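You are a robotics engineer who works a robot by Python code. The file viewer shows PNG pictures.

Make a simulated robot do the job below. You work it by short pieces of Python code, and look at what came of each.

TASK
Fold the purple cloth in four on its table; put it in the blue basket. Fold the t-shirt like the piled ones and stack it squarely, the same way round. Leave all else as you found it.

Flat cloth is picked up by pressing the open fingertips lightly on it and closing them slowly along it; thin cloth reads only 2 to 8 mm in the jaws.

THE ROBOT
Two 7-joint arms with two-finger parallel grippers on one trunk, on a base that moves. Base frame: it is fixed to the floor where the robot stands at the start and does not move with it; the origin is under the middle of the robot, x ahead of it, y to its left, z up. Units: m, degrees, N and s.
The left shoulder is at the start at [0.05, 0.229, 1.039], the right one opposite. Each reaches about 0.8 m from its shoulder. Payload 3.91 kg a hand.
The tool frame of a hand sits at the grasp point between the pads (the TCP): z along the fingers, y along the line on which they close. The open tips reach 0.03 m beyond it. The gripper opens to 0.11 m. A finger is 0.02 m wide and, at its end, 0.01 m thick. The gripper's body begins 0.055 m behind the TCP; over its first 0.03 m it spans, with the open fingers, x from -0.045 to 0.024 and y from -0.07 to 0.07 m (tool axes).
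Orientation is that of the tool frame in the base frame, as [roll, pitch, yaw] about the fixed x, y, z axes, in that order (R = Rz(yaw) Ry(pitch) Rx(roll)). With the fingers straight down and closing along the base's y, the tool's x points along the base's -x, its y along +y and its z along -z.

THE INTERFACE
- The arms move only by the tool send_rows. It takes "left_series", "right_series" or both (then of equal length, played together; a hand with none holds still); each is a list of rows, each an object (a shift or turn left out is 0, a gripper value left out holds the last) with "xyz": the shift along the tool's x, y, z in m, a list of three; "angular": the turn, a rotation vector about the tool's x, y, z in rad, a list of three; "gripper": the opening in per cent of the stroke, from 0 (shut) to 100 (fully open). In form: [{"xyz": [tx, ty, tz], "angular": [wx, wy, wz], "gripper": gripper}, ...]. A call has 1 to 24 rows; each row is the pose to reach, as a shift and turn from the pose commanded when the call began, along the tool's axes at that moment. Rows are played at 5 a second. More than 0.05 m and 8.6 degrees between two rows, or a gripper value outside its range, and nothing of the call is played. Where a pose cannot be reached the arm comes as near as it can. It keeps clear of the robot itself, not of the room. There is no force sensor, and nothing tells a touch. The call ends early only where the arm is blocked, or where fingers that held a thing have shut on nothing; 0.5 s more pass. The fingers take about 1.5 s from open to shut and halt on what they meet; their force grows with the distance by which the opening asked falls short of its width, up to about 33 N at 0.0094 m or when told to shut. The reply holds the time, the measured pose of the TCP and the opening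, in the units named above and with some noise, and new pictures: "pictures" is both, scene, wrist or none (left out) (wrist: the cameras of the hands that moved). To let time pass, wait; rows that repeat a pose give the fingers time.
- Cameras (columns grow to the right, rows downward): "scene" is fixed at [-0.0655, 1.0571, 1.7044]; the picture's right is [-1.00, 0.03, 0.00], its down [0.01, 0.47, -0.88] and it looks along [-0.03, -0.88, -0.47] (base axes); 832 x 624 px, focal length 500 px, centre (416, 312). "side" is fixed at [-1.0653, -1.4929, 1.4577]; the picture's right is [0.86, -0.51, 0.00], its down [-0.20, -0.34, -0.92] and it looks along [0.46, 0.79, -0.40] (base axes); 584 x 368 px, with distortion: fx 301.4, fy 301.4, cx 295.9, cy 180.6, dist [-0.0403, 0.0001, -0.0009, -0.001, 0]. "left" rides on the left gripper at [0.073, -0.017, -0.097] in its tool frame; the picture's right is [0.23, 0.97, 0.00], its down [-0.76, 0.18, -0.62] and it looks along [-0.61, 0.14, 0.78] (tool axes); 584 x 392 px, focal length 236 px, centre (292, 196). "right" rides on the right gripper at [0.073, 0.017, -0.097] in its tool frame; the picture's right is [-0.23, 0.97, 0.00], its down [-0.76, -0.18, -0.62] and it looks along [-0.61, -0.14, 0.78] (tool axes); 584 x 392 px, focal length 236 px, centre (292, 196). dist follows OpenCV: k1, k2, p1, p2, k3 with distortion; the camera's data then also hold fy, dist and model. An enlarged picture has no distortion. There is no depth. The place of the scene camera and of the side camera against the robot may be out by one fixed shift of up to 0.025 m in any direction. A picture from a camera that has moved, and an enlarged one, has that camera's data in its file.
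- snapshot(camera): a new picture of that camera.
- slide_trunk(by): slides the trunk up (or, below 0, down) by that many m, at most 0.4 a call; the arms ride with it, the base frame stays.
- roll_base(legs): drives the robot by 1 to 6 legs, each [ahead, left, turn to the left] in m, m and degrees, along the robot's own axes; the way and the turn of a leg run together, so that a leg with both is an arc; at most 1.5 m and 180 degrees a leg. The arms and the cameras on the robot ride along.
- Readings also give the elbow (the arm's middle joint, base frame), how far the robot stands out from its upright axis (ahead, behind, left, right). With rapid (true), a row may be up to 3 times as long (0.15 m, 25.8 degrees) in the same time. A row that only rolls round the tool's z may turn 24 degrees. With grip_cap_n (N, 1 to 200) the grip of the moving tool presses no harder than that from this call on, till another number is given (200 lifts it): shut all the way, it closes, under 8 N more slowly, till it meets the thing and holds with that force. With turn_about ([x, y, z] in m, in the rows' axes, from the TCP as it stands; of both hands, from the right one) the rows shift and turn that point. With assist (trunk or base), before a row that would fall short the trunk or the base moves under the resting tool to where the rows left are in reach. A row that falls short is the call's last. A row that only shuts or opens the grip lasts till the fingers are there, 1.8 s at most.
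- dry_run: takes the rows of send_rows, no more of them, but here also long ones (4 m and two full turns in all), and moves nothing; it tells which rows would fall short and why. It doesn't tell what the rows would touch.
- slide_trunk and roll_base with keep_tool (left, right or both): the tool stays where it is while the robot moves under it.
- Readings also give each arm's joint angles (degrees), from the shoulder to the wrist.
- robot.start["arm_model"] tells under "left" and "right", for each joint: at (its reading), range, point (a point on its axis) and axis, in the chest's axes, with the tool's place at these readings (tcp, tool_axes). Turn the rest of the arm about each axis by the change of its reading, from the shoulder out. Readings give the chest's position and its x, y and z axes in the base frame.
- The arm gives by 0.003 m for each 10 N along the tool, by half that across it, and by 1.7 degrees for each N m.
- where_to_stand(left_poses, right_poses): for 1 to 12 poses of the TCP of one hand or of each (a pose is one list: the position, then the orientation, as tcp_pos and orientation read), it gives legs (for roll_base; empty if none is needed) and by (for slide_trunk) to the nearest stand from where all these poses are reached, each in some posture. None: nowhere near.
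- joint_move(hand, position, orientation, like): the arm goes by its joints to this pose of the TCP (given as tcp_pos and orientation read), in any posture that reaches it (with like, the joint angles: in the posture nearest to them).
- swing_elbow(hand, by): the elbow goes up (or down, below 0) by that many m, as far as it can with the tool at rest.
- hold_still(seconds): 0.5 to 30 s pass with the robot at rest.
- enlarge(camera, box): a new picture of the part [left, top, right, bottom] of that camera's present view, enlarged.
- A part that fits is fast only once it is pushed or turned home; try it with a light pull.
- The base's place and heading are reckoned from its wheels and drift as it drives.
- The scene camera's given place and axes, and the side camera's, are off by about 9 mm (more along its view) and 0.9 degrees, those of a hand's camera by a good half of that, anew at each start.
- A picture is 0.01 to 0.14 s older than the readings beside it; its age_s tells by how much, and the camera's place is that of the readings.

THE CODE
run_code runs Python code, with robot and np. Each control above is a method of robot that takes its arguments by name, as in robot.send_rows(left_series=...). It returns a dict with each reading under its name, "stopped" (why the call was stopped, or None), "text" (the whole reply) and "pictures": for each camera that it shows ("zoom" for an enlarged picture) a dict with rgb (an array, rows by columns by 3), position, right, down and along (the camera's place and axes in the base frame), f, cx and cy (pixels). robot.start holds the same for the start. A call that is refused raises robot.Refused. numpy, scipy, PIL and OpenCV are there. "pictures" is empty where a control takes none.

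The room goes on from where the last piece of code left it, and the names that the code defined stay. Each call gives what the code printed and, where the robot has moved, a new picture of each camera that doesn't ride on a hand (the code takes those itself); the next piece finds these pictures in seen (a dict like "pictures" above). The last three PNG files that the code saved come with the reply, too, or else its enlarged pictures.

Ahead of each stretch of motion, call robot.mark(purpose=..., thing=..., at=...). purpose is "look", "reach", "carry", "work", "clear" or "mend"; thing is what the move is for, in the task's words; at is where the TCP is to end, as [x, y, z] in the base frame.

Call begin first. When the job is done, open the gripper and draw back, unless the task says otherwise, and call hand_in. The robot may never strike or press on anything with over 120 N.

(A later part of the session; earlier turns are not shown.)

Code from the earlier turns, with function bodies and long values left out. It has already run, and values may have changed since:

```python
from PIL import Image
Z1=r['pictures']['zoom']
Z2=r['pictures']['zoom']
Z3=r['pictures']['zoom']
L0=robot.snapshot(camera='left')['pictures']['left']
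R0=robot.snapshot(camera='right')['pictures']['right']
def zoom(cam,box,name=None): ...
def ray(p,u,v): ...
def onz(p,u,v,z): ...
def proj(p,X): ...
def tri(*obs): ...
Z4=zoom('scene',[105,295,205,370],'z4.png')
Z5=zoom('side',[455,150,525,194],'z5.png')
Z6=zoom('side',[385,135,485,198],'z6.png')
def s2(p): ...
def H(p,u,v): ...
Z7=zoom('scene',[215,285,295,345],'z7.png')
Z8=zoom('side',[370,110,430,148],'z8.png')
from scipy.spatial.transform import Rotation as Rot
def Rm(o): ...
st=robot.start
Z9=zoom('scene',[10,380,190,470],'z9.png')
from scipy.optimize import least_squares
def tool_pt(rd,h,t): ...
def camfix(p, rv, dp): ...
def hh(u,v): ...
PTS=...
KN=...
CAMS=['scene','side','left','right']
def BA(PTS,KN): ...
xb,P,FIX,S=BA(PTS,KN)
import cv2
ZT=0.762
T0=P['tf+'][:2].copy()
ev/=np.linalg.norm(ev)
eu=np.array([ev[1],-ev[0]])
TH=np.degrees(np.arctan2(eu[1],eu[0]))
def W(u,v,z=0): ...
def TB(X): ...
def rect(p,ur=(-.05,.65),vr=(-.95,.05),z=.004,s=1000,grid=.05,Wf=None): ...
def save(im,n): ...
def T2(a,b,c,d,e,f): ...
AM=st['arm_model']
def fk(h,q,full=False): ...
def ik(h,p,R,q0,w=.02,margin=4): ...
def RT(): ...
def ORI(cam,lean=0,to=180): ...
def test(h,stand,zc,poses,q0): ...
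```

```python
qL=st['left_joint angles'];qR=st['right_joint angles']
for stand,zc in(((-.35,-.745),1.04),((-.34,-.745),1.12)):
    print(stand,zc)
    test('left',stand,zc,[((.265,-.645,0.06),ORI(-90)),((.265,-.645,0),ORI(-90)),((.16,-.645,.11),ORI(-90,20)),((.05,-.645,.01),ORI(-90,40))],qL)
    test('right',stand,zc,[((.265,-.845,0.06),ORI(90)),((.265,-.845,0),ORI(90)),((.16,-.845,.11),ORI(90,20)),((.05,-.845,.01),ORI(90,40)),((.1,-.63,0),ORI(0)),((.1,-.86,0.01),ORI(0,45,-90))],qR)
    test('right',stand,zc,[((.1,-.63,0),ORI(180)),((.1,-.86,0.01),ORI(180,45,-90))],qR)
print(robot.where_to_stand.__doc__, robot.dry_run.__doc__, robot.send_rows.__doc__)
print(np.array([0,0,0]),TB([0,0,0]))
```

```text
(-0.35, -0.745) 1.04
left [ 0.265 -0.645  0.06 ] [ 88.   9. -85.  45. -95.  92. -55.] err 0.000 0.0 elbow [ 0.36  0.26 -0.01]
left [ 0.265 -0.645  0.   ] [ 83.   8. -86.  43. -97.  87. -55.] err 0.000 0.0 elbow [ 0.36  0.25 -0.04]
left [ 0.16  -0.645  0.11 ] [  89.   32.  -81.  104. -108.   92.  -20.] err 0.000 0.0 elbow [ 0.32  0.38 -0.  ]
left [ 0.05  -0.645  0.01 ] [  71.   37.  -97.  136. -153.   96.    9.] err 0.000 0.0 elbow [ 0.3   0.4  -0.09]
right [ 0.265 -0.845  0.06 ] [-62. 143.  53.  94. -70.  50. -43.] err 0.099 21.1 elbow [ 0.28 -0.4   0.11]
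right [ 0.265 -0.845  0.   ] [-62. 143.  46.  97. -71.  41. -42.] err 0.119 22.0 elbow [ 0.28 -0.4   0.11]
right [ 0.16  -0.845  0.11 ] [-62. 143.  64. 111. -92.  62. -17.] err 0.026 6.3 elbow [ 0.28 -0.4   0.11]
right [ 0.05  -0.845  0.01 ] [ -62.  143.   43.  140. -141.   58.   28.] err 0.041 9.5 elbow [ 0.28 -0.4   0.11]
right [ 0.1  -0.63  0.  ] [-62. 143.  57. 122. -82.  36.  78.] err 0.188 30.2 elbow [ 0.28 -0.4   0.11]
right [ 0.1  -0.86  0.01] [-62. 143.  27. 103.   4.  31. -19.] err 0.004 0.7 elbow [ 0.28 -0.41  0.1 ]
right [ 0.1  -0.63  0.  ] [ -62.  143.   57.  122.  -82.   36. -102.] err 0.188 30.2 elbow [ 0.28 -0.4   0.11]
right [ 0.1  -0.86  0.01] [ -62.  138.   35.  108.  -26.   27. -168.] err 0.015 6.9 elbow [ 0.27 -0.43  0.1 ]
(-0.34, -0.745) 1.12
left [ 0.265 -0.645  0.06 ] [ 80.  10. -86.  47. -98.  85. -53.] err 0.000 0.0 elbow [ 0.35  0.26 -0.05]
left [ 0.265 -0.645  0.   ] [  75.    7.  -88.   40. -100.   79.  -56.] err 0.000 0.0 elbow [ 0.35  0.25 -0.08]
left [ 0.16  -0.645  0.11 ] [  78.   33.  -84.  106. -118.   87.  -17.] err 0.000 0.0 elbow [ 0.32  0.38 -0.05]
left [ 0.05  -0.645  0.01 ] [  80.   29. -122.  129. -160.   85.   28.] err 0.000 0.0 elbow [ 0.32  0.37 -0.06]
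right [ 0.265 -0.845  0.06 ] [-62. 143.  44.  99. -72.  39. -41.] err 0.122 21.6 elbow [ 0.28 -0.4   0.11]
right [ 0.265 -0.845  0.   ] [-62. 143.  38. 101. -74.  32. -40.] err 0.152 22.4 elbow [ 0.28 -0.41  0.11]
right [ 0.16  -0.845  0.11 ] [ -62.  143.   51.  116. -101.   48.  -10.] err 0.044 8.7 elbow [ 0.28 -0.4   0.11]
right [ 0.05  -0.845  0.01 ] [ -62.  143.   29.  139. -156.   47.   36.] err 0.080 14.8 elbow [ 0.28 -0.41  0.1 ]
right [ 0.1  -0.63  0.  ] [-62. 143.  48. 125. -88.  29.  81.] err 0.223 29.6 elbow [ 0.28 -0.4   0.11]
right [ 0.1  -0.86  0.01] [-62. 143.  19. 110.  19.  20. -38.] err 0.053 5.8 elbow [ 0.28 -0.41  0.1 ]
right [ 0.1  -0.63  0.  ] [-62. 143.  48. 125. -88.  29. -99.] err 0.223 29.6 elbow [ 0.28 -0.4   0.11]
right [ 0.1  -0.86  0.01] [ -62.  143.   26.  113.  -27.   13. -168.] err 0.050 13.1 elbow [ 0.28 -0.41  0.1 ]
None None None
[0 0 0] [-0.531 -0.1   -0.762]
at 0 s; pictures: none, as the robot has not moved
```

```python
stand=(-.335,-.745);zc=1.04
for seed in([80,20,-80,70,-100,90,-50],[100,30,-100,70,-80,90,-50],[60,20,-60,70,-110,90,-50]):
    R=ORI(90);p=np.array([.23,-.85,.13])-R[:,2]*.03-np.array([*stand,zc-ZT])
    q,e,ea=ik('right',p,R,np.array(seed,float));print(np.round(q),e,ea)
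    for s in np.linspace(0,1,7):
        qq=np.array(qR)*(1-s)+q*s;a,B,pts=fk('right',qq,True);o=np.array([*stand,zc-ZT])
        print('  ',np.round(a+o,2),'wrist',np.round(pts[5]+o,2),'elbow',np.round(pts[3]+o,2))
```

```text
[ 91.  18. -77.  66. -95. 103. -43.] 3.52201047784233e-08 1.737994528860573e-05
   [ 0.05 -1.03  0.23] wrist [ 0.05 -1.03  0.42] elbow [-0.19 -1.21  0.45]
   [ 0.06 -1.15  0.24] wrist [ 0.03 -1.18  0.42] elbow [-0.25 -1.26  0.38]
   [ 0.06 -1.2   0.18] wrist [ 0.03 -1.27  0.35] elbow [-0.27 -1.28  0.29]
   [ 0.1  -1.17  0.11] wrist [ 0.08 -1.26  0.27] elbow [-0.22 -1.27  0.2 ]
   [ 0.16 -1.06  0.08] wrist [ 0.16 -1.16  0.24] elbow [-0.13 -1.22  0.17]
   [ 0.2  -0.94  0.1 ] wrist [ 0.23 -1.01  0.28] elbow [-0.04 -1.14  0.21]
   [ 0.23 -0.85  0.16] wrist [ 0.23 -0.85  0.35] elbow [ 0.02 -1.05  0.29]
[102.  19. -98.  66. -78.  91. -44.] 4.044602071894286e-08 1.3647487574367726e-05
   [ 0.05 -1.03  0.23] wrist [ 0.05 -1.03  0.42] elbow [-0.19 -1.21  0.45]
   [ 0.05 -1.15  0.23] wrist [ 0.03 -1.18  0.42] elbow [-0.26 -1.27  0.38]
   [ 0.06 -1.19  0.17] wrist [ 0.03 -1.27  0.34] elbow [-0.27 -1.28  0.29]
   [ 0.11 -1.13  0.1 ] wrist [ 0.09 -1.25  0.25] elbow [-0.21 -1.27  0.21]
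   [ 0.16 -1.02  0.08] wrist [ 0.17 -1.14  0.23] elbow [-0.11 -1.22  0.19]
   [ 0.2  -0.91  0.1 ] wrist [ 0.23 -0.99  0.27] elbow [-0.03 -1.14  0.24]
   [ 0.23 -0.85  0.16] wrist [ 0.23 -0.85  0.35] elbow [ 0.01 -1.05  0.34]
[  83.   15.  -61.   66. -109.  111.  -45.] 6.314449405620746e-08 3.105186390640112e-05
   [ 0.05 -1.03  0.23] wrist [ 0.05 -1.03  0.42] elbow [-0.19 -1.21  0.45]
   [ 0.06 -1.16  0.24] wrist [ 0.03 -1.18  0.43] elbow [-0.25 -1.27  0.38]
   [ 0.06 -1.22  0.18] wrist [ 0.02 -1.27  0.36] elbow [-0.27 -1.28  0.28]
   [ 0.1  -1.19  0.11] wrist [ 0.07 -1.27  0.28] elbow [-0.22 -1.27  0.2 ]
   [ 0.16 -1.09  0.07] wrist [ 0.16 -1.18  0.24] elbow [-0.13 -1.21  0.16]
   [ 0.21 -0.97  0.1 ] wrist [ 0.23 -1.03  0.27] elbow [-0.04 -1.13  0.18]
   [ 0.23 -0.85  0.16] wrist [ 0.23 -0.85  0.35] elbow [ 0.02 -1.04  0.25]
at 0 s; pictures: none, as the robot has not moved
```

```python
RD=dict(st)
def upd(r,show=True):
    global RD
    RD={k:v for k,v in r.items() if k not in('pictures',)}
    if show:
        print('t',r.get('time_s'),'stopped',r['stopped'],'base',r.get('robot x, y, heading'),'chest',r.get('chest position'))
        for h in('left','right'):
            if h+'_tcp_pos' in r: print(' ',h,'tip',TB(tool_pt(r,h,[0,0,.03])),'ori',r[h+'_orientation'],'gap',r[h+'_finger_gap'],'q',r[h+'_joint angles'])
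    return r
def leg_to(u,v,hd=0):
    x,y,a=RD['robot x, y, heading'];X=W(u,v);turn=TH+hd-a
    d=Rot.from_euler('z',-(a+turn/2),degrees=True).as_matrix()@np.array([X[0]-x,X[1]-y,0])
    return [float(d[0]),float(d[1]),float(turn)]
lg=leg_to(-.335,-.745);print(lg,W(-.335,-.745))
robot.mark(purpose='reach',thing='purple cloth',at=W(.18,-.667,.163).tolist())
r=upd(robot.roll_base(legs=[lg]));print(r['text'])
L1=robot.snapshot(camera='left')['pictures']['left'];R1=robot.snapshot(camera='right')['pictures']['right']
def big(p,n): Image.fromarray(p['rgb']).resize((1168,784),Image.LANCZOS).save(n)
big(L1,'l.png');big(R1,'r.png');st1=dict(RD)
```

```text
[0.1639429012671439, -0.6545910130451794, -5.974367750718631] [ 0.1278 -0.6619  0.762 ]
t 6.1 stopped None base [0.1257, -0.6549, -5.7] chest [0.1283, -0.6538, 1.0385]
  left tip [ 0.1773 -0.66    0.1326] ori [-179.8, 0.2, 174.3] gap 0.11 q [93.7, 21.2, -81.4, 80.4, -88.3, 100.0, -120.0]
  right tip [ 0.0509 -1.0231  0.2018] ori [-179.6, 0.4, 173.7] gap 0.11 q [-25.4, 127.3, 37.7, 113.1, -57.4, 82.9, -138.5]
time_s: 6.1
left_tcp_pos: [0.6461, -0.6306, 0.9246]
left_orientation: [-179.8, 0.2, 174.3]
left_finger_gap: 0.11
left_joint angles: [93.7, 21.2, -81.4, 80.4, -88.3, 100.0, -120.0]
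left_elbow: [0.505, -0.3691, 1.0601]
right_tcp_pos: [0.4825, -0.9785, 0.9938]
right_orientation: [-179.6, 0.4, 173.7]
right_finger_gap: 0.11
right_joint angles: [-25.4, 127.3, 37.7, 113.1, -57.4, 82.9, -138.5]
right_elbow: [0.2269, -1.135, 1.21]
trunk travel left (down, up): [-0.259, 0.244]
robot x, y, heading: [0.1257, -0.6549, -5.7]
stands out: [0.56, 0.3, 0.39, 0.54]
chest position: [0.1283, -0.6538, 1.0385]
chest axes: [[0.9944, -0.1052, -0.0003], [0.1052, 0.9944, 0.0004], [0.0002, -0.0004, 1.0]]
at 6 s; pictures: scene, side, l.png, r.png
```

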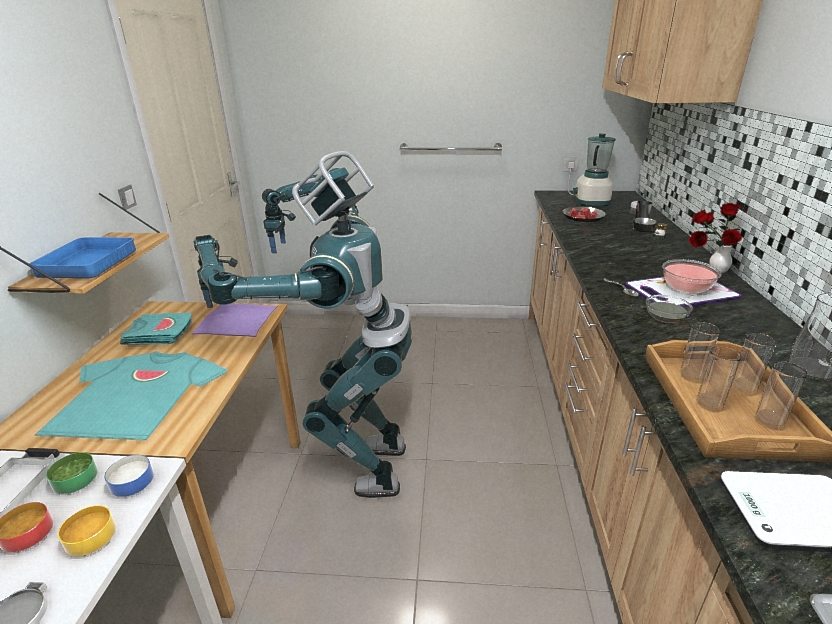

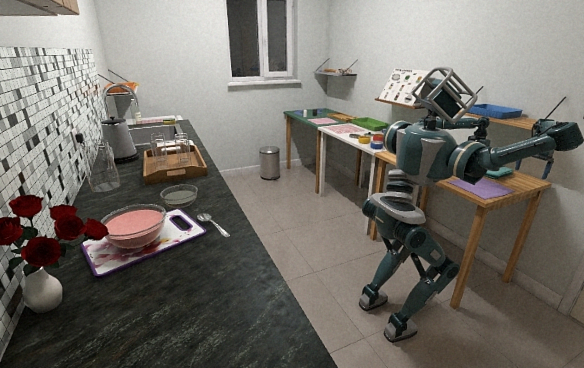

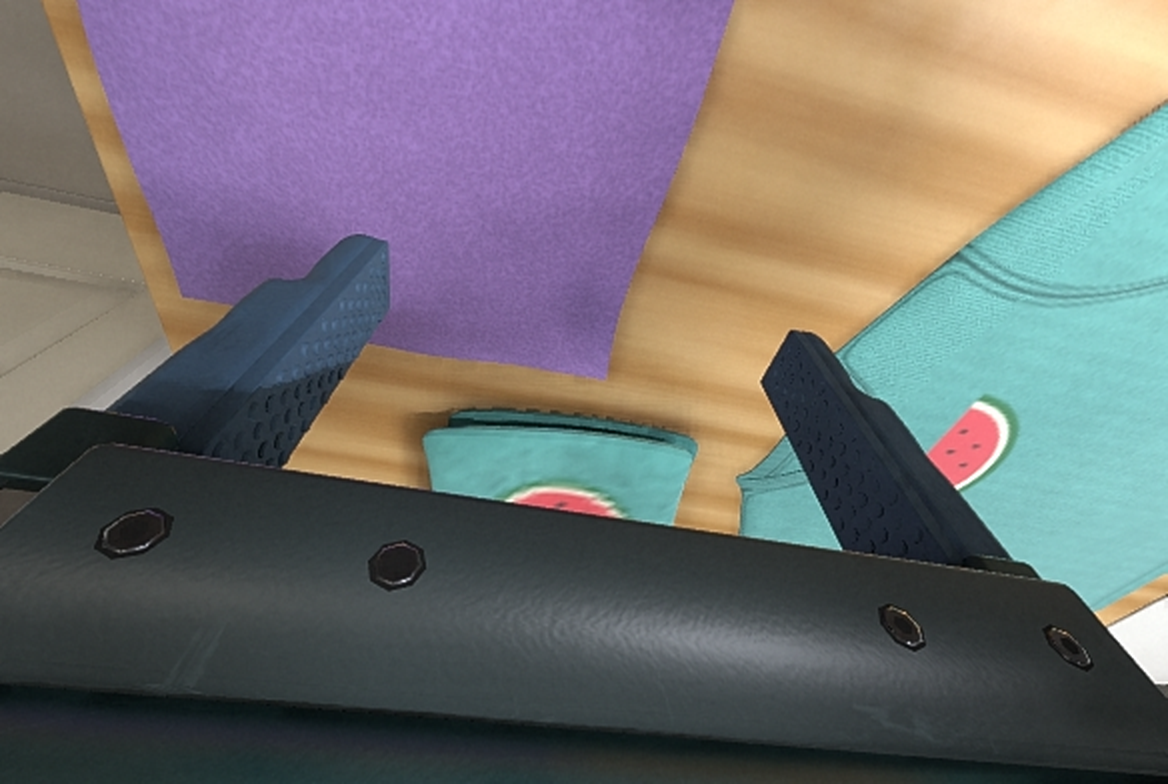

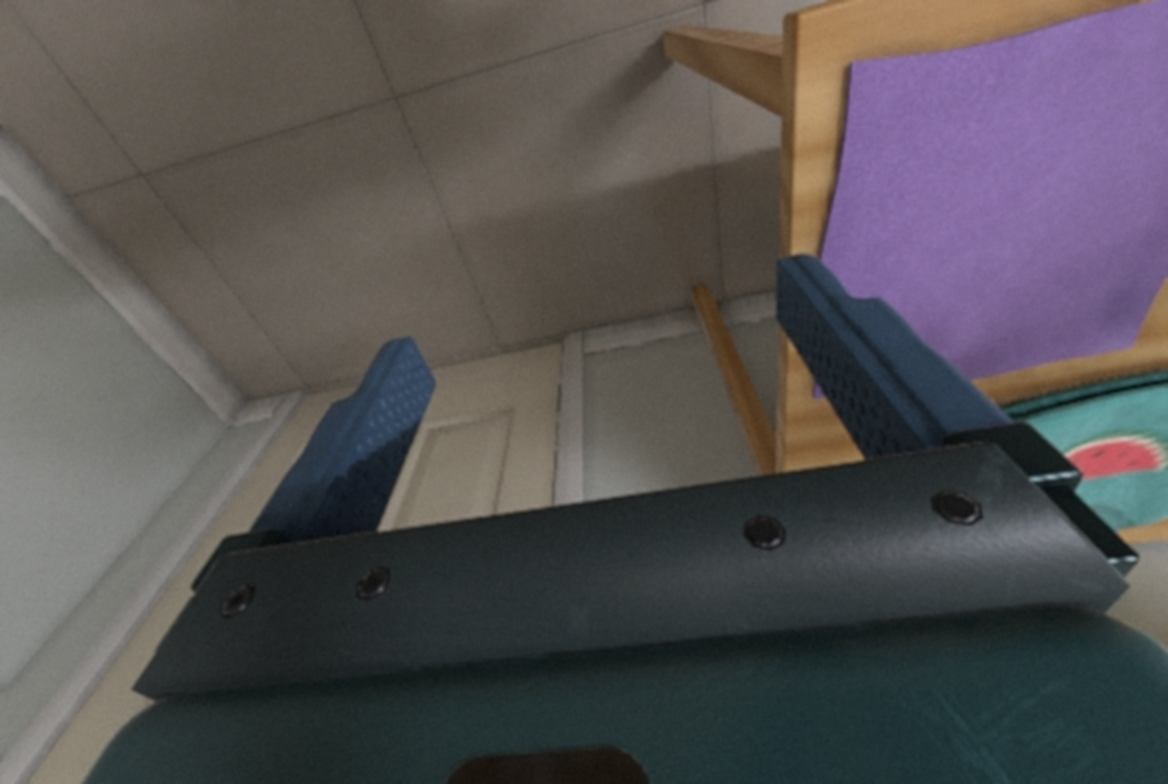

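```python
l=FIX('left',L1);rr=FIX('right',R1)
for n,p,u,v in(('cb+',l,607,379),('cb-',l,181,296),('cf-',rr,851,62),('cb-',rr,813,397),('cb+',rr,1133,347)):
    print(n,TB(onz(p,*hh(u,v),ZT+.004)),TB(P[n]))
print('tf-',TB(onz(rr,*hh(797,13),ZT)))
print(TB(tri((l,*hh(607,379)),(rr,*hh(1133,347)))[0]),TB(tri((l,*hh(181,296)),(rr,*hh(813,397)))[0]))
Z10=zoom('scene',[105,295,205,370],'z4.png')
Z11=zoom('scene',[30,325,240,482]);save(rect(FIX('scene',Z11),ur=(0,.62),vr=(-.6,0),s=1500),'a.png')
Z12=zoom('left',[190,170,370,290],'z5.png')
```

```text
cb+ [ 0.2889 -0.6229  0.004 ] [ 0.2856 -0.6255  0.0046]
cb- [ 0.2887 -0.8758  0.004 ] [ 0.2823 -0.8734  0.0045]
cf- [ 0.0339 -0.8666  0.004 ] [ 0.0303 -0.8657  0.0044]
cb- [ 0.2843 -0.8722  0.004 ] [ 0.2823 -0.8734  0.0045]
cb+ [ 0.2902 -0.6209  0.004 ] [ 0.2856 -0.6255  0.0046]
tf- [ 0.0047 -0.8957  0.    ]
[ 0.2879 -0.6233  0.0059] [ 0.285  -0.8729  0.006 ]
at 6 s; pictures: z4.png, a.png, z5.png
```

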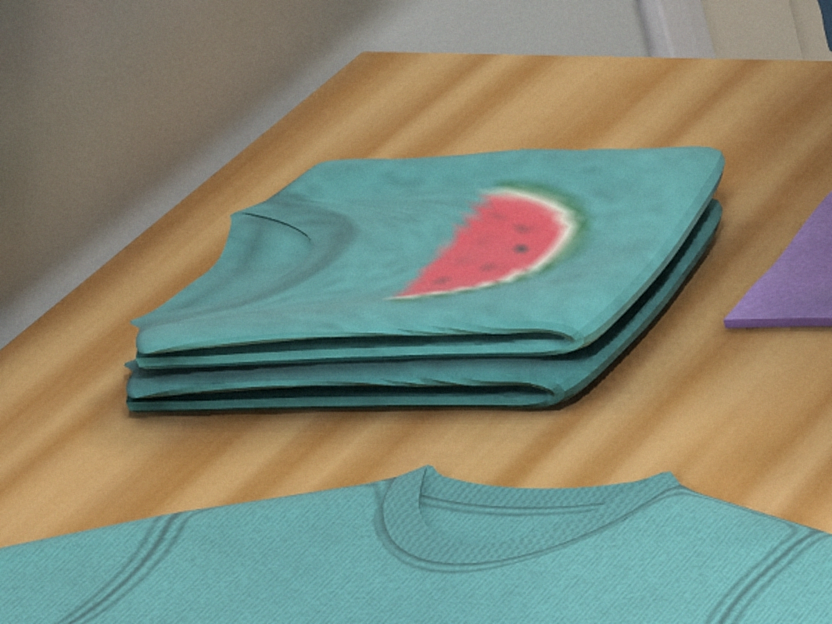

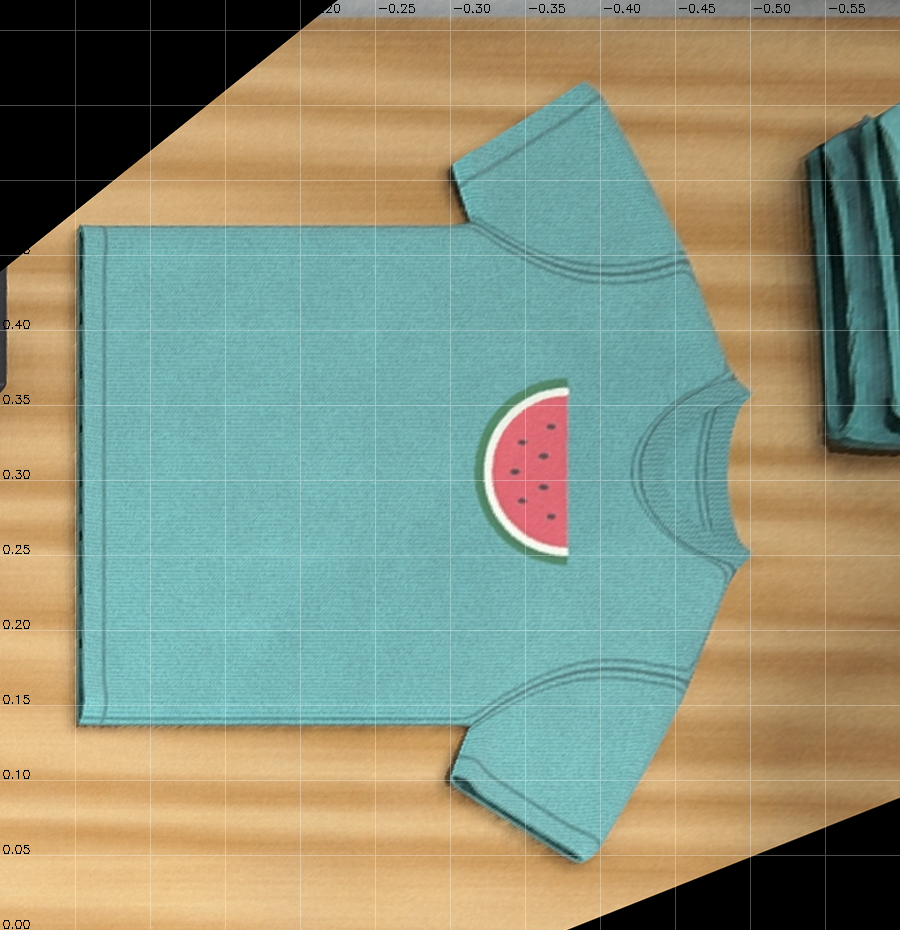

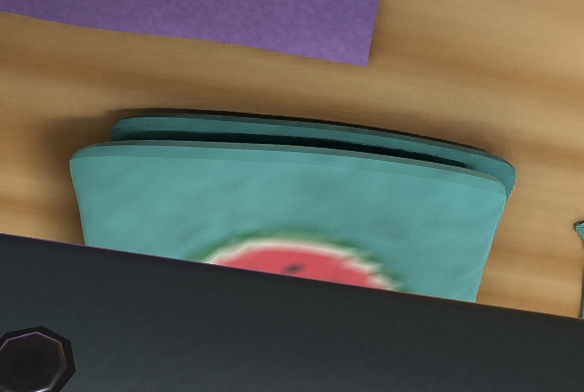

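```python
from scipy.spatial.transform import Slerp
from scipy.interpolate import PchipInterpolator
import warnings;warnings.filterwarnings('ignore')
OFF=np.array([0.,0,0])   # table coords -> reckoned frame correction (drift)
def tcp_of(tip,R):
    Rb=RT()@R;return W(*(np.array(tip)+OFF))-Rb[:,2]*.03,Rb
CMD={};GAP={'left':.11,'right':.11}
def sync(*hs):
    for h in hs or('left','right'):CMD[h]=(np.array(RD[h+'_tcp_pos']),Rm(RD[h+'_orientation']))
def cur(h):
    p,R=CMD[h];return TB(p+R[:,2]*.03)-OFF,RT().T@R,GAP[h]
def meas(h): return TB(tool_pt(RD,h,[0,0,.03]))-OFF
def path(h,wps,ease=True):
    """wps: (rows to get there, tip, R or None, gap or None); smooth curve through them"""
    t0,R0_,g0=cur(h);T=[0];X=[t0];Rs=[R0_];G=[g0]
    for n,tip,R,g in wps:
        T.append(T[-1]+n);X.append(X[-1] if tip is None else np.array(tip,float));Rs.append(Rs[-1] if R is None else R);G.append(G[-1] if g is None else g)
    ts=np.arange(1,T[-1]+1)
    Xi=PchipInterpolator(T,np.array(X))(ts);Ri=Slerp(T,Rot.from_matrix(np.array(Rs)))(ts).as_matrix();Gi=np.interp(ts,T,G)
    return list(zip(Xi,Ri,Gi))
def rows(h,seq):
    p0,R0_=CMD[h];out=[]
    for tip,R,g in seq:
        p,Rb=tcp_of(tip,R)
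        out.append({'xyz':(R0_.T@(p-p0)).tolist(),'angular':Rot.from_matrix(R0_.T@Rb).as_rotvec().tolist(),'gripper':float(np.clip(g/.11*100,0,100))})
    return out
def steps(h,seq):
    pp,RR=CMD[h];a=b=0
    for tip,R,g in seq:
        p,Rb=tcp_of(tip,R);a=max(a,np.linalg.norm(p-pp));b=max(b,np.degrees(Rot.from_matrix(RR.T@Rb).magnitude()));pp,RR=p,Rb
    return round(a,3),round(b,1)
def dry(left=None,right=None):
    kw={}
    for h,s in(('left',left),('right',right)):
        if s is not None:
            print(h,len(s),steps(h,s))
            if len(s)>24:s=[s[int(i)] for i in np.round(np.linspace(0,len(s)-1,24))]
            kw[h+'_series']=rows(h,s)
    print(robot.dry_run(**kw)['text'])
def play(left=None,right=None,show=True,**kw):
    S_={h:s for h,s in(('left',left),('right',right)) if s is not None};N=len(next(iter(S_.values())))
    for i in range(0,N,24):
        k=dict(kw)
        for h,s in S_.items():k[h+'_series']=rows(h,s[i:i+24])
        r=upd(robot.send_rows(**k),show)
        for h,s in S_.items():
            tip,R,g=s[i:i+24][-1];CMD[h]=tcp_of(tip,R);GAP[h]=g
            if show:print('   ',h,'meas-cmd mm',np.round((meas(h)-tip)*1000,1),'deg',round(np.degrees(Rot.from_matrix(CMD[h][1].T@Rm(r[h+'_orientation'])).magnitude()),1))
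        if r['stopped']:
            print('STOPPED',r['text']);sync(*S_);break
    return r
def mark(purpose,thing,tip,R=None):
    robot.mark(purpose=purpose,thing=thing,at=[round(float(a),4) for a in tcp_of(tip,ORI(0) if R is None else R)[0]])
def eul(R): return Rot.from_matrix(R).as_euler('xyz',degrees=True).tolist()
def snap(h,n=None):
    p=robot.snapshot(camera=h)['pictures'][h]
    if n:big(p,n)
    return FIX(h,p)
tip=(.21,-.90,.14);p,Rb=tcp_of(tip,ORI(90))
q,e,ea=ik('right',np.array(tip)+[0,0,.03]-np.array([-.335,-.738,1.0385-ZT]),ORI(90),np.array([90,20,-85,70,-90,95,-50.]));print(q,e)
mark('reach','purple cloth',tip)
try:
    r=upd(robot.joint_move(hand='right',position=p.tolist(),orientation=eul(Rb),like=q.tolist()));sync()
except robot.Refused as e: print('refused',e)
```

```text
[ 95.2491  29.2953 -82.9127  75.6297 -87.9005 100.472  -43.1822] 5.738912118621815e-08
t 10.7 stopped None base [0.1256, -0.6549, -5.7] chest [0.1278, -0.6536, 1.0406]
  left tip [ 0.1771 -0.6596  0.1328] ori [-179.8, 0.2, 174.3] gap 0.11 q [93.4, 21.2, -81.3, 80.5, -88.6, 100.0, -120.0]
  right tip [ 0.2099 -0.8996  0.1401] ori [-179.9, -0.1, 84.2] gap 0.11 q [94.4, 29.2, -81.8, 75.5, -88.7, 100.9, -43.6]
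at 11 s; pictures: scene, side
```

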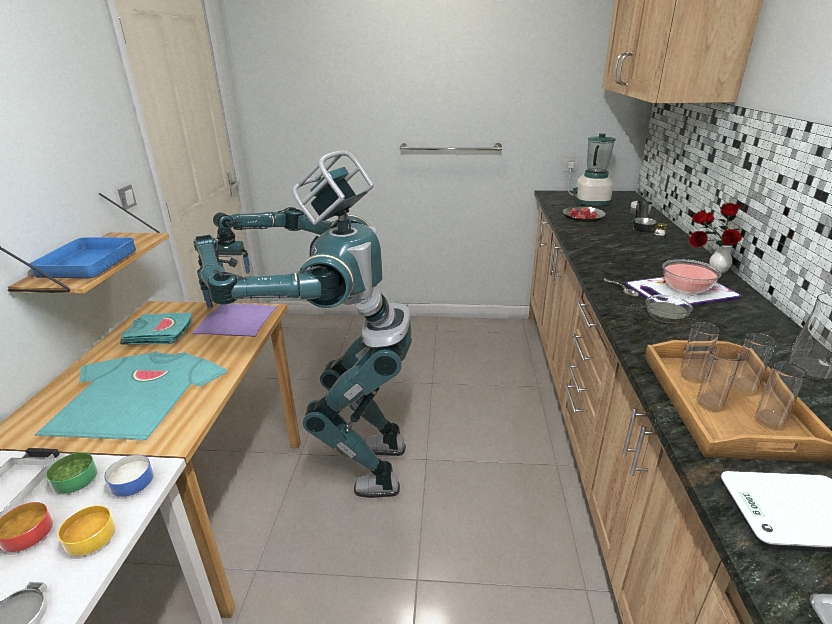

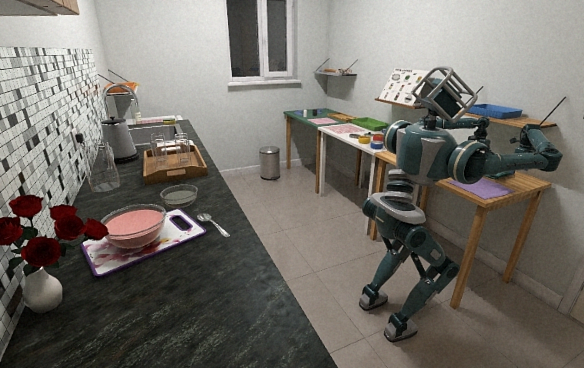

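```python
def LEAN(R,deg,to):
    t=np.radians(to);return Rot.from_rotvec(np.array([-np.sin(t),np.cos(t),0])*np.radians(deg)).as_matrix()@R
RL=ORI(-90,4,90);RR=ORI(90,4,-90)
sl=path('left',[(6,(.23,-.635,.085),ORI(-135,2,90),.065),(7,(.266,-.640,.022),RL,.034)])
sr=path('right',[(6,(.24,-.885,.09),None,.065),(7,(.263,-.856,.022),RR,.034)])
dry(sl,sr)
dry(sl+[((.266,-.640,.002),RL,.034),((.16,-.64,.11),LEAN(RL,20,180),0),((.05,-.636,.012),LEAN(RL,40,180),0)],sr+[((.263,-.856,.002),RR,.034),((.16,-.853,.11),LEAN(RR,20,180),0),((.05,-.85,.012),LEAN(RR,40,180),0)])
```

```text
left 13 (np.float64(0.014), np.float64(7.5))
right 13 (np.float64(0.012), np.float64(0.6))
every row is in reach
left 16 (np.float64(0.158), np.float64(20.0))
right 16 (np.float64(0.158), np.float64(20.0))
every row is in reach
at 11 s; pictures: scene, side
```

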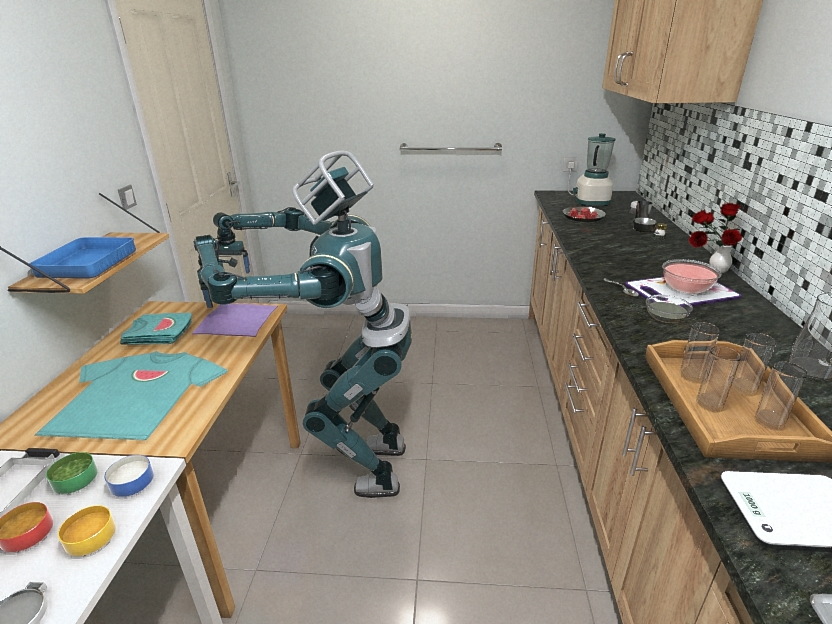

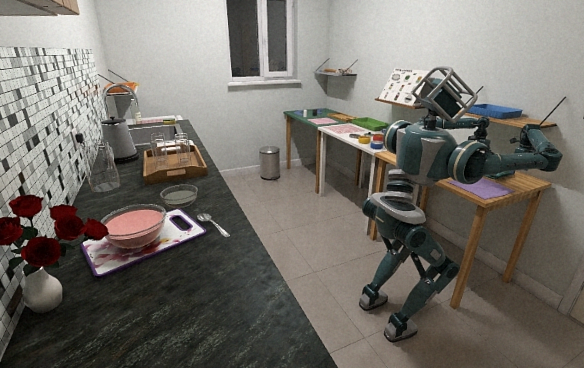

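```python
mark('reach','purple cloth',(.266,-.64,.022))
play(sl,sr)
l=snap('left','l.png');rr=snap('right','r.png');st2=dict(RD);L2,R2=l,rr
Z=zoom('scene',[165,275,295,372],'z4.png')
```

```text
t 13.8 stopped None base [0.1256, -0.6549, -5.7] chest [0.1278, -0.6536, 1.0406]
  left tip [ 0.2655 -0.6398  0.0218] ori [179.9, -4.0, -95.7] gap 0.0344 q [83.4, 13.8, -83.8, 52.5, -94.6, 87.3, -51.4]
  right tip [ 0.263  -0.8568  0.0214] ori [179.7, -3.9, 83.9] gap 0.0335 q [83.6, 17.7, -84.8, 56.2, -94.0, 86.7, -51.8]
    left meas-cmd mm [-0.5  0.2 -0.2] deg 0.3
    right meas-cmd mm [-0.  -0.8 -0.6] deg 0.3
at 14 s; pictures: scene, side, l.png, r.png, z4.png
```

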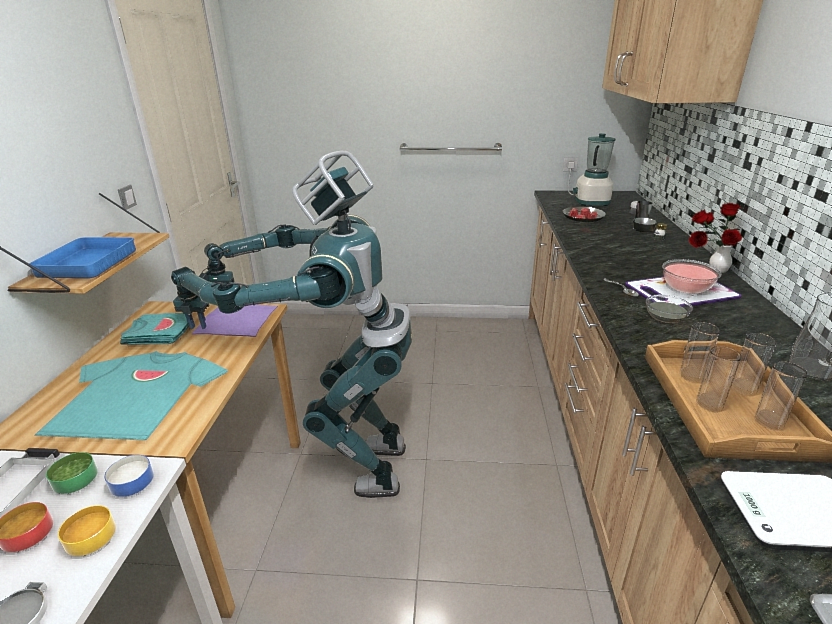

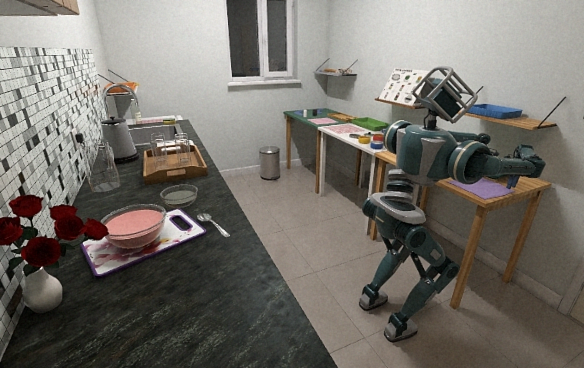

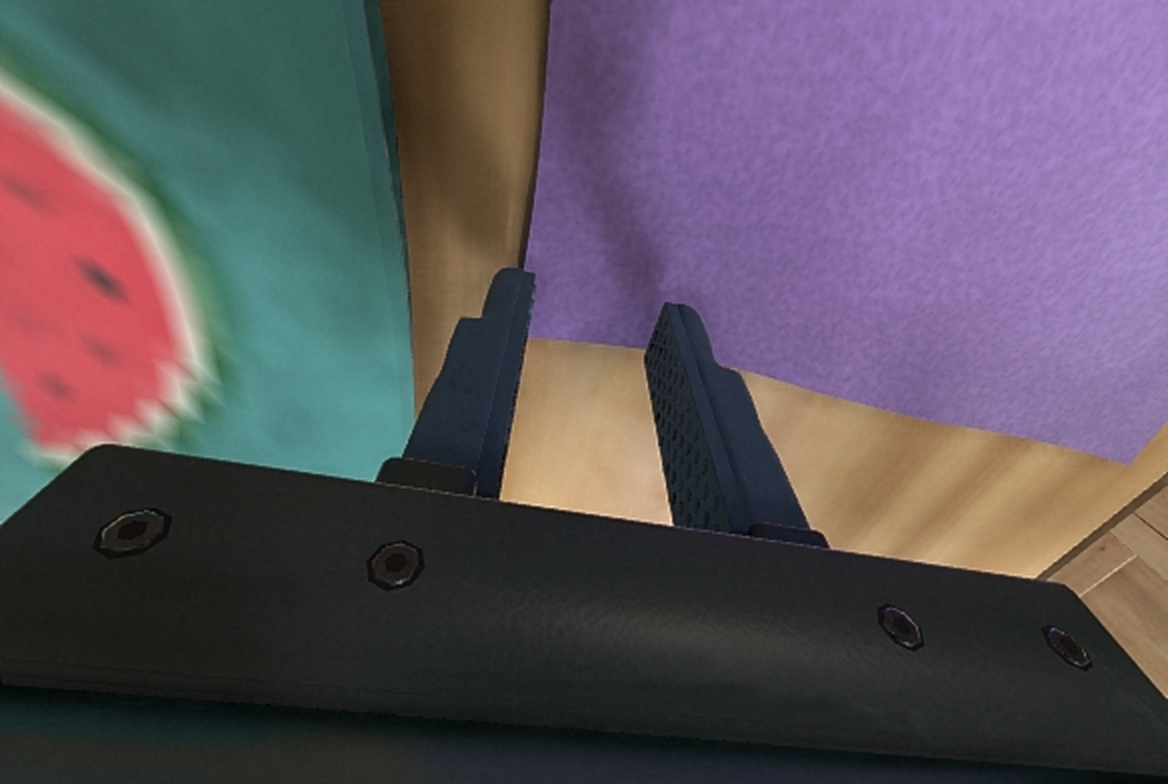

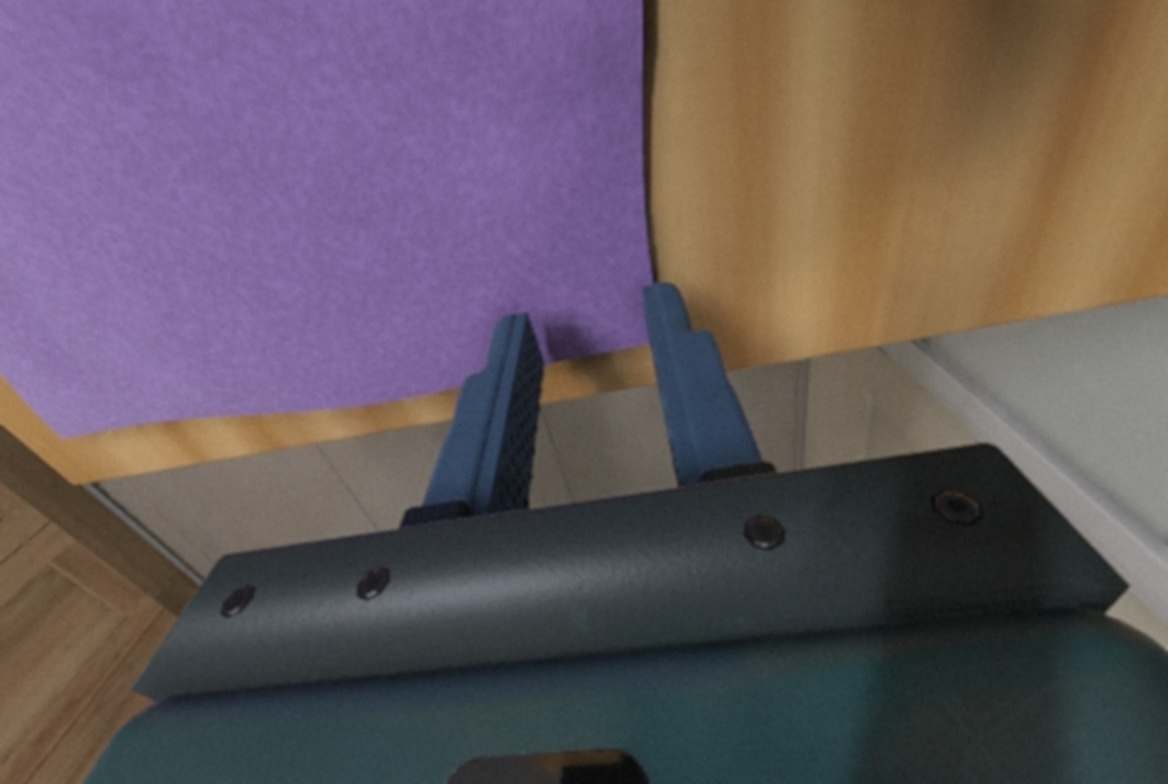

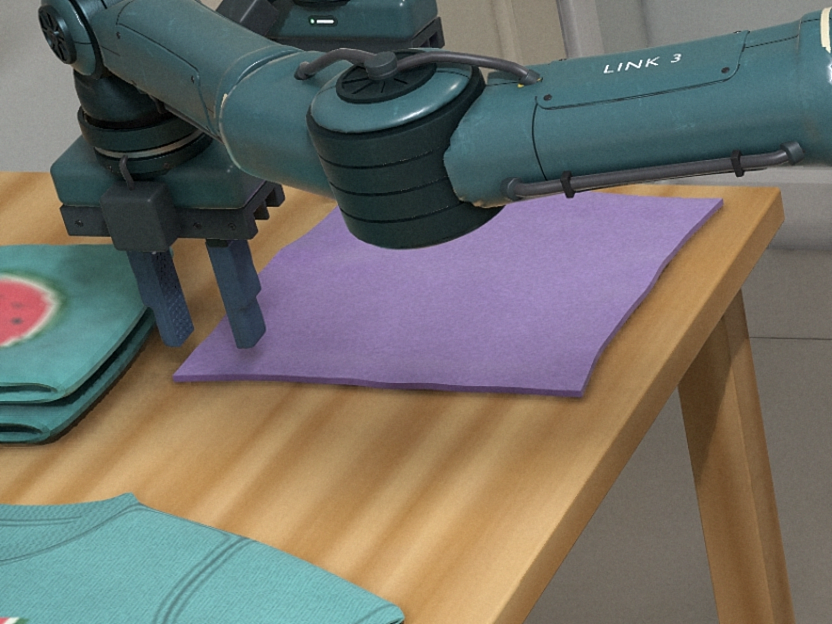

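```python
for n,p,u,v in(('L far edge',l,527,262),('L side',l,590,343),('L near corner',l,1130,464),('R far edge',rr,653,280),('R side',rr,600,354),('R near corner',rr,60,437)):
    print(n,TB(onz(p,*hh(u,v),ZT+.005)))
print(TB(tri((l,*hh(1130,464)),(FIX('scene',Z),583,389))[0]))
print(TB(tri((rr,*hh(60,437)),(FIX('right',R1),*hh(851,62)))[0]))
mark('reach','purple cloth',(.264,-.64,.002))
play(path('left',[(3,(.264,-.640,.006),None,None),(2,(.264,-.640,.002),None,None)]),path('right',[(3,(.262,-.856,.006),None,None),(2,(.262,-.856,.002),None,None)]))
a=zoom('left',[220,100,380,207],'l.png');b=zoom('right',[215,100,375,207],'r.png');Z=zoom('scene',[175,305,235,350],'z4.png')
```

```text
L far edge [ 0.2865 -0.6452  0.005 ]
L side [ 0.2621 -0.6229  0.005 ]
L near corner [ 0.0369 -0.6171  0.005 ]
R far edge [ 0.2847 -0.854   0.005 ]
R side [ 0.2619 -0.8773  0.005 ]
R near corner [ 0.0372 -0.8651  0.005 ]
[ 0.0341 -0.6177  0.0051]
[ 0.034  -0.8661  0.003 ]
t 15.0 stopped None base [0.1256, -0.6549, -5.7] chest [0.1272, -0.6535, 1.0405]
  left tip [ 0.2641 -0.6399  0.0056] ori [-180.0, -4.0, -95.8] gap 0.0342 q [81.9, 13.7, -84.4, 52.4, -95.3, 85.6, -51.6]
  right tip [ 0.2622 -0.8569  0.0044] ori [179.6, -3.9, 83.9] gap 0.0335 q [82.0, 17.6, -85.3, 55.8, -94.7, 84.9, -52.1]
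    left meas-cmd mm [0.1 0.1 3.6] deg 0.2
    right meas-cmd mm [ 0.2 -0.9  2.4] deg 0.4
at 15 s; pictures: scene, side, l.png, r.png, z4.png
```

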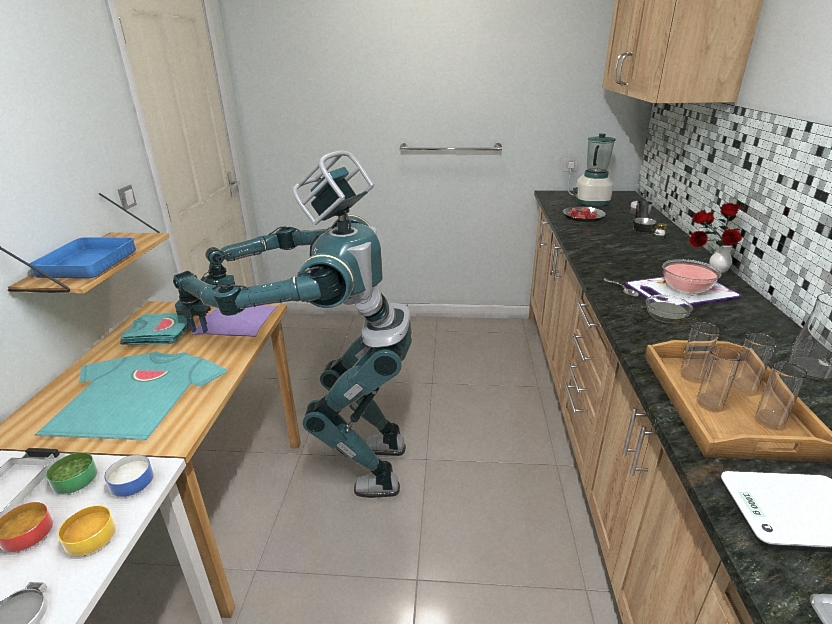

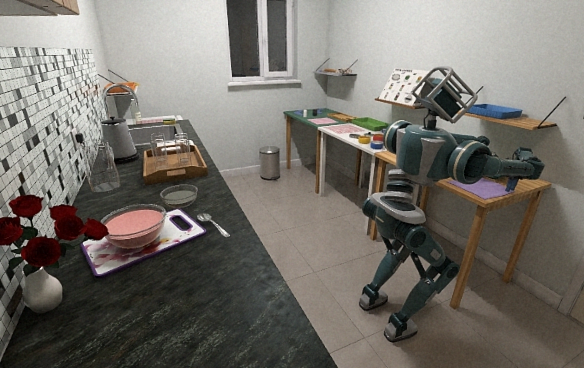

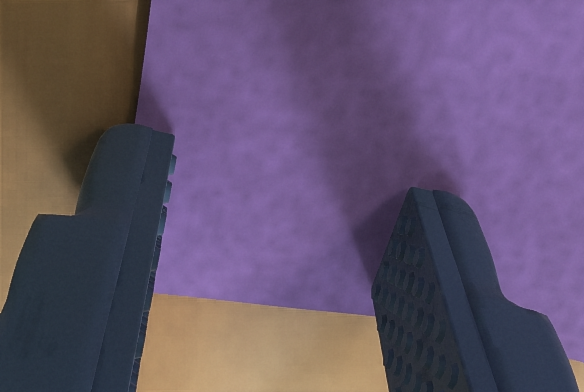

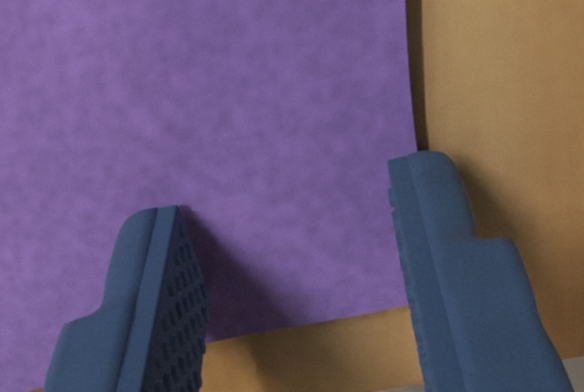

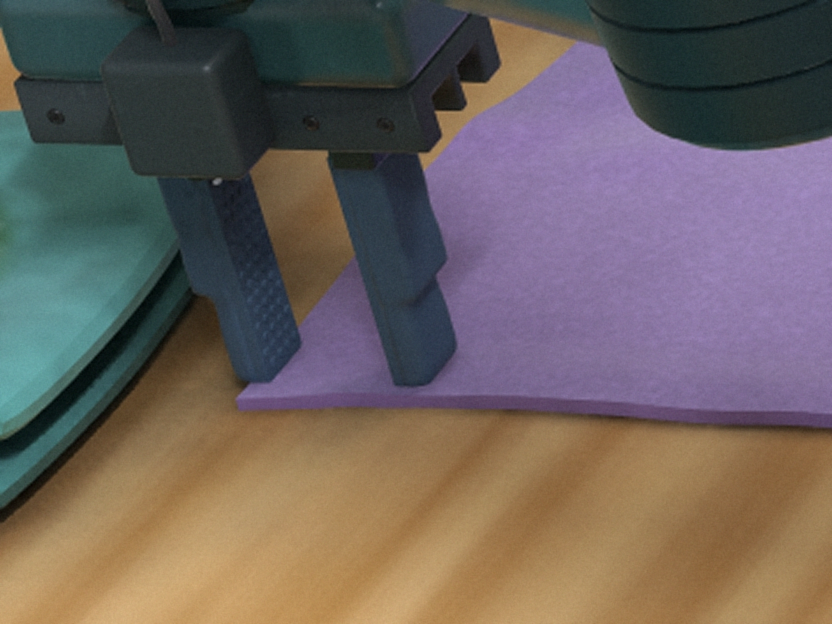

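```python
mark('work','purple cloth',(.264,-.64,.003))
play(path('left',[(7,(.264,-.640,.0035),None,0),(1,None,None,0)]),path('right',[(7,(.262,-.856,.003),None,0),(1,None,None,0)]))
a=zoom('left',[220,100,380,207],'l.png');b=zoom('right',[215,100,375,207],'r.png');Z=zoom('scene',[175,305,235,350],'z4.png')
```

```text
t 23.2 stopped None base [0.1256, -0.6549, -5.7] chest [0.1273, -0.6535, 1.0403]
  left tip [ 0.2632 -0.6412  0.0072] ori [-179.8, -4.3, -96.2] gap 0.0063 q [82.0, 14.1, -84.2, 53.2, -95.2, 85.5, -51.4]
  right tip [ 0.2621 -0.8559  0.0044] ori [179.5, -4.2, 83.8] gap 0.0086 q [82.0, 17.7, -85.2, 56.0, -94.6, 84.8, -51.9]
    left meas-cmd mm [-0.8 -1.2  3.7] deg 0.4
    right meas-cmd mm [0.1 0.1 1.4] deg 0.6
at 23 s; pictures: scene, side, l.png, r.png, z4.png
```

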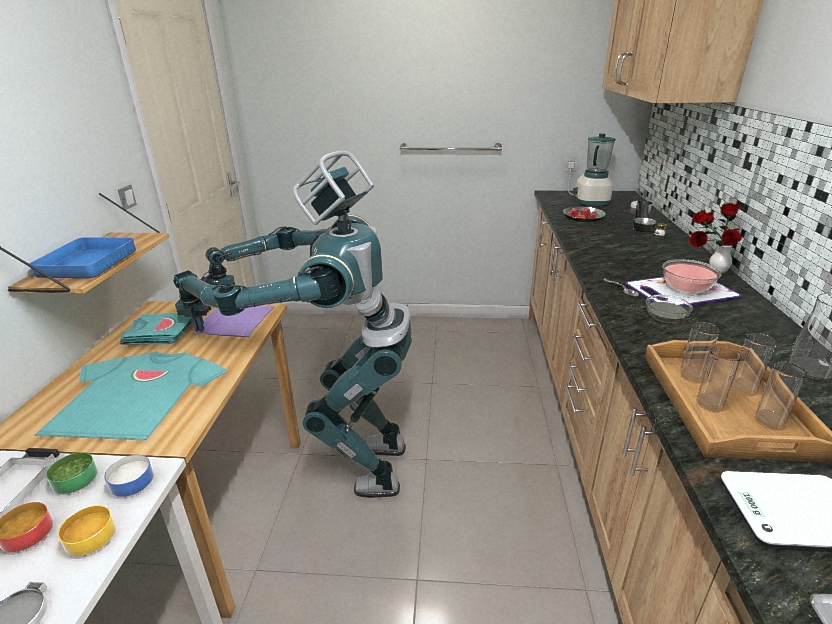

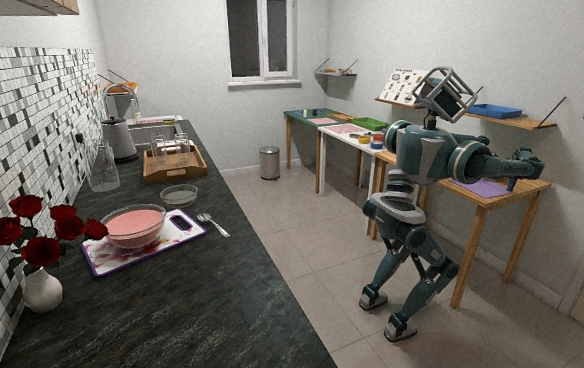

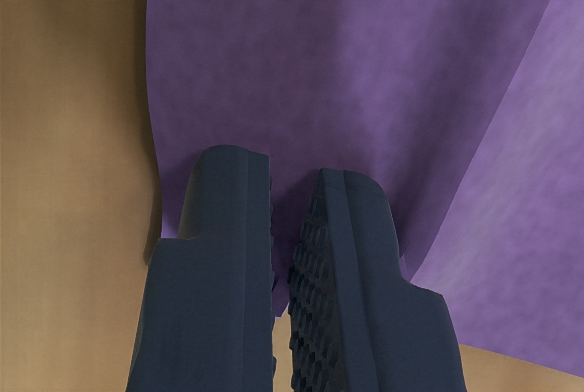

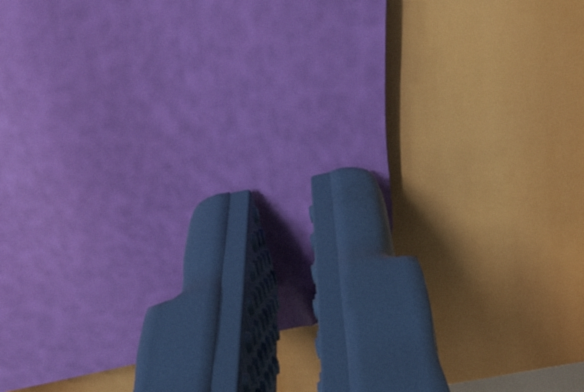

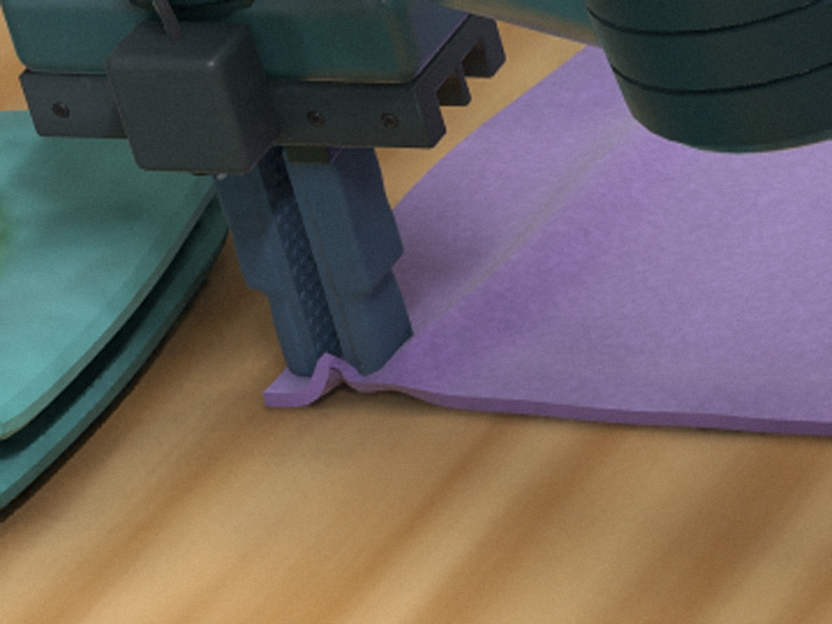

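```python
mark('work','purple cloth',(.215,-.641,.075))
play(path('left',[(3,(.258,-.640,.028),LEAN(RL,2,180),0),(4,(.215,-.641,.075),LEAN(RL,10,180),0)]),path('right',[(3,(.256,-.856,.028),LEAN(RR,2,180),0),(4,(.213,-.855,.075),LEAN(RR,10,180),0)]))
l=snap('left','l.png');rr=snap('right','r.png');Z=zoom('scene',[175,275,295,365],'z4.png')
```

```text
t 25.1 stopped None base [0.1257, -0.6548, -5.7] chest [0.1282, -0.6535, 1.0404]
  left tip [ 0.2153 -0.6411  0.0753] ori [-169.9, -3.9, -96.7] gap 0.0061 q [87.0, 27.1, -83.3, 84.9, -99.5, 86.3, -32.9]
  right tip [ 0.2135 -0.8557  0.0747] ori [169.8, -3.8, 84.5] gap 0.0047 q [87.4, 30.7, -83.9, 86.9, -98.7, 85.7, -34.2]
    left meas-cmd mm [ 0.3 -0.1  0.3] deg 0.1
    right meas-cmd mm [ 0.5 -0.7 -0.3] deg 0.3
at 25 s; pictures: scene, side, l.png, r.png, z4.png
```

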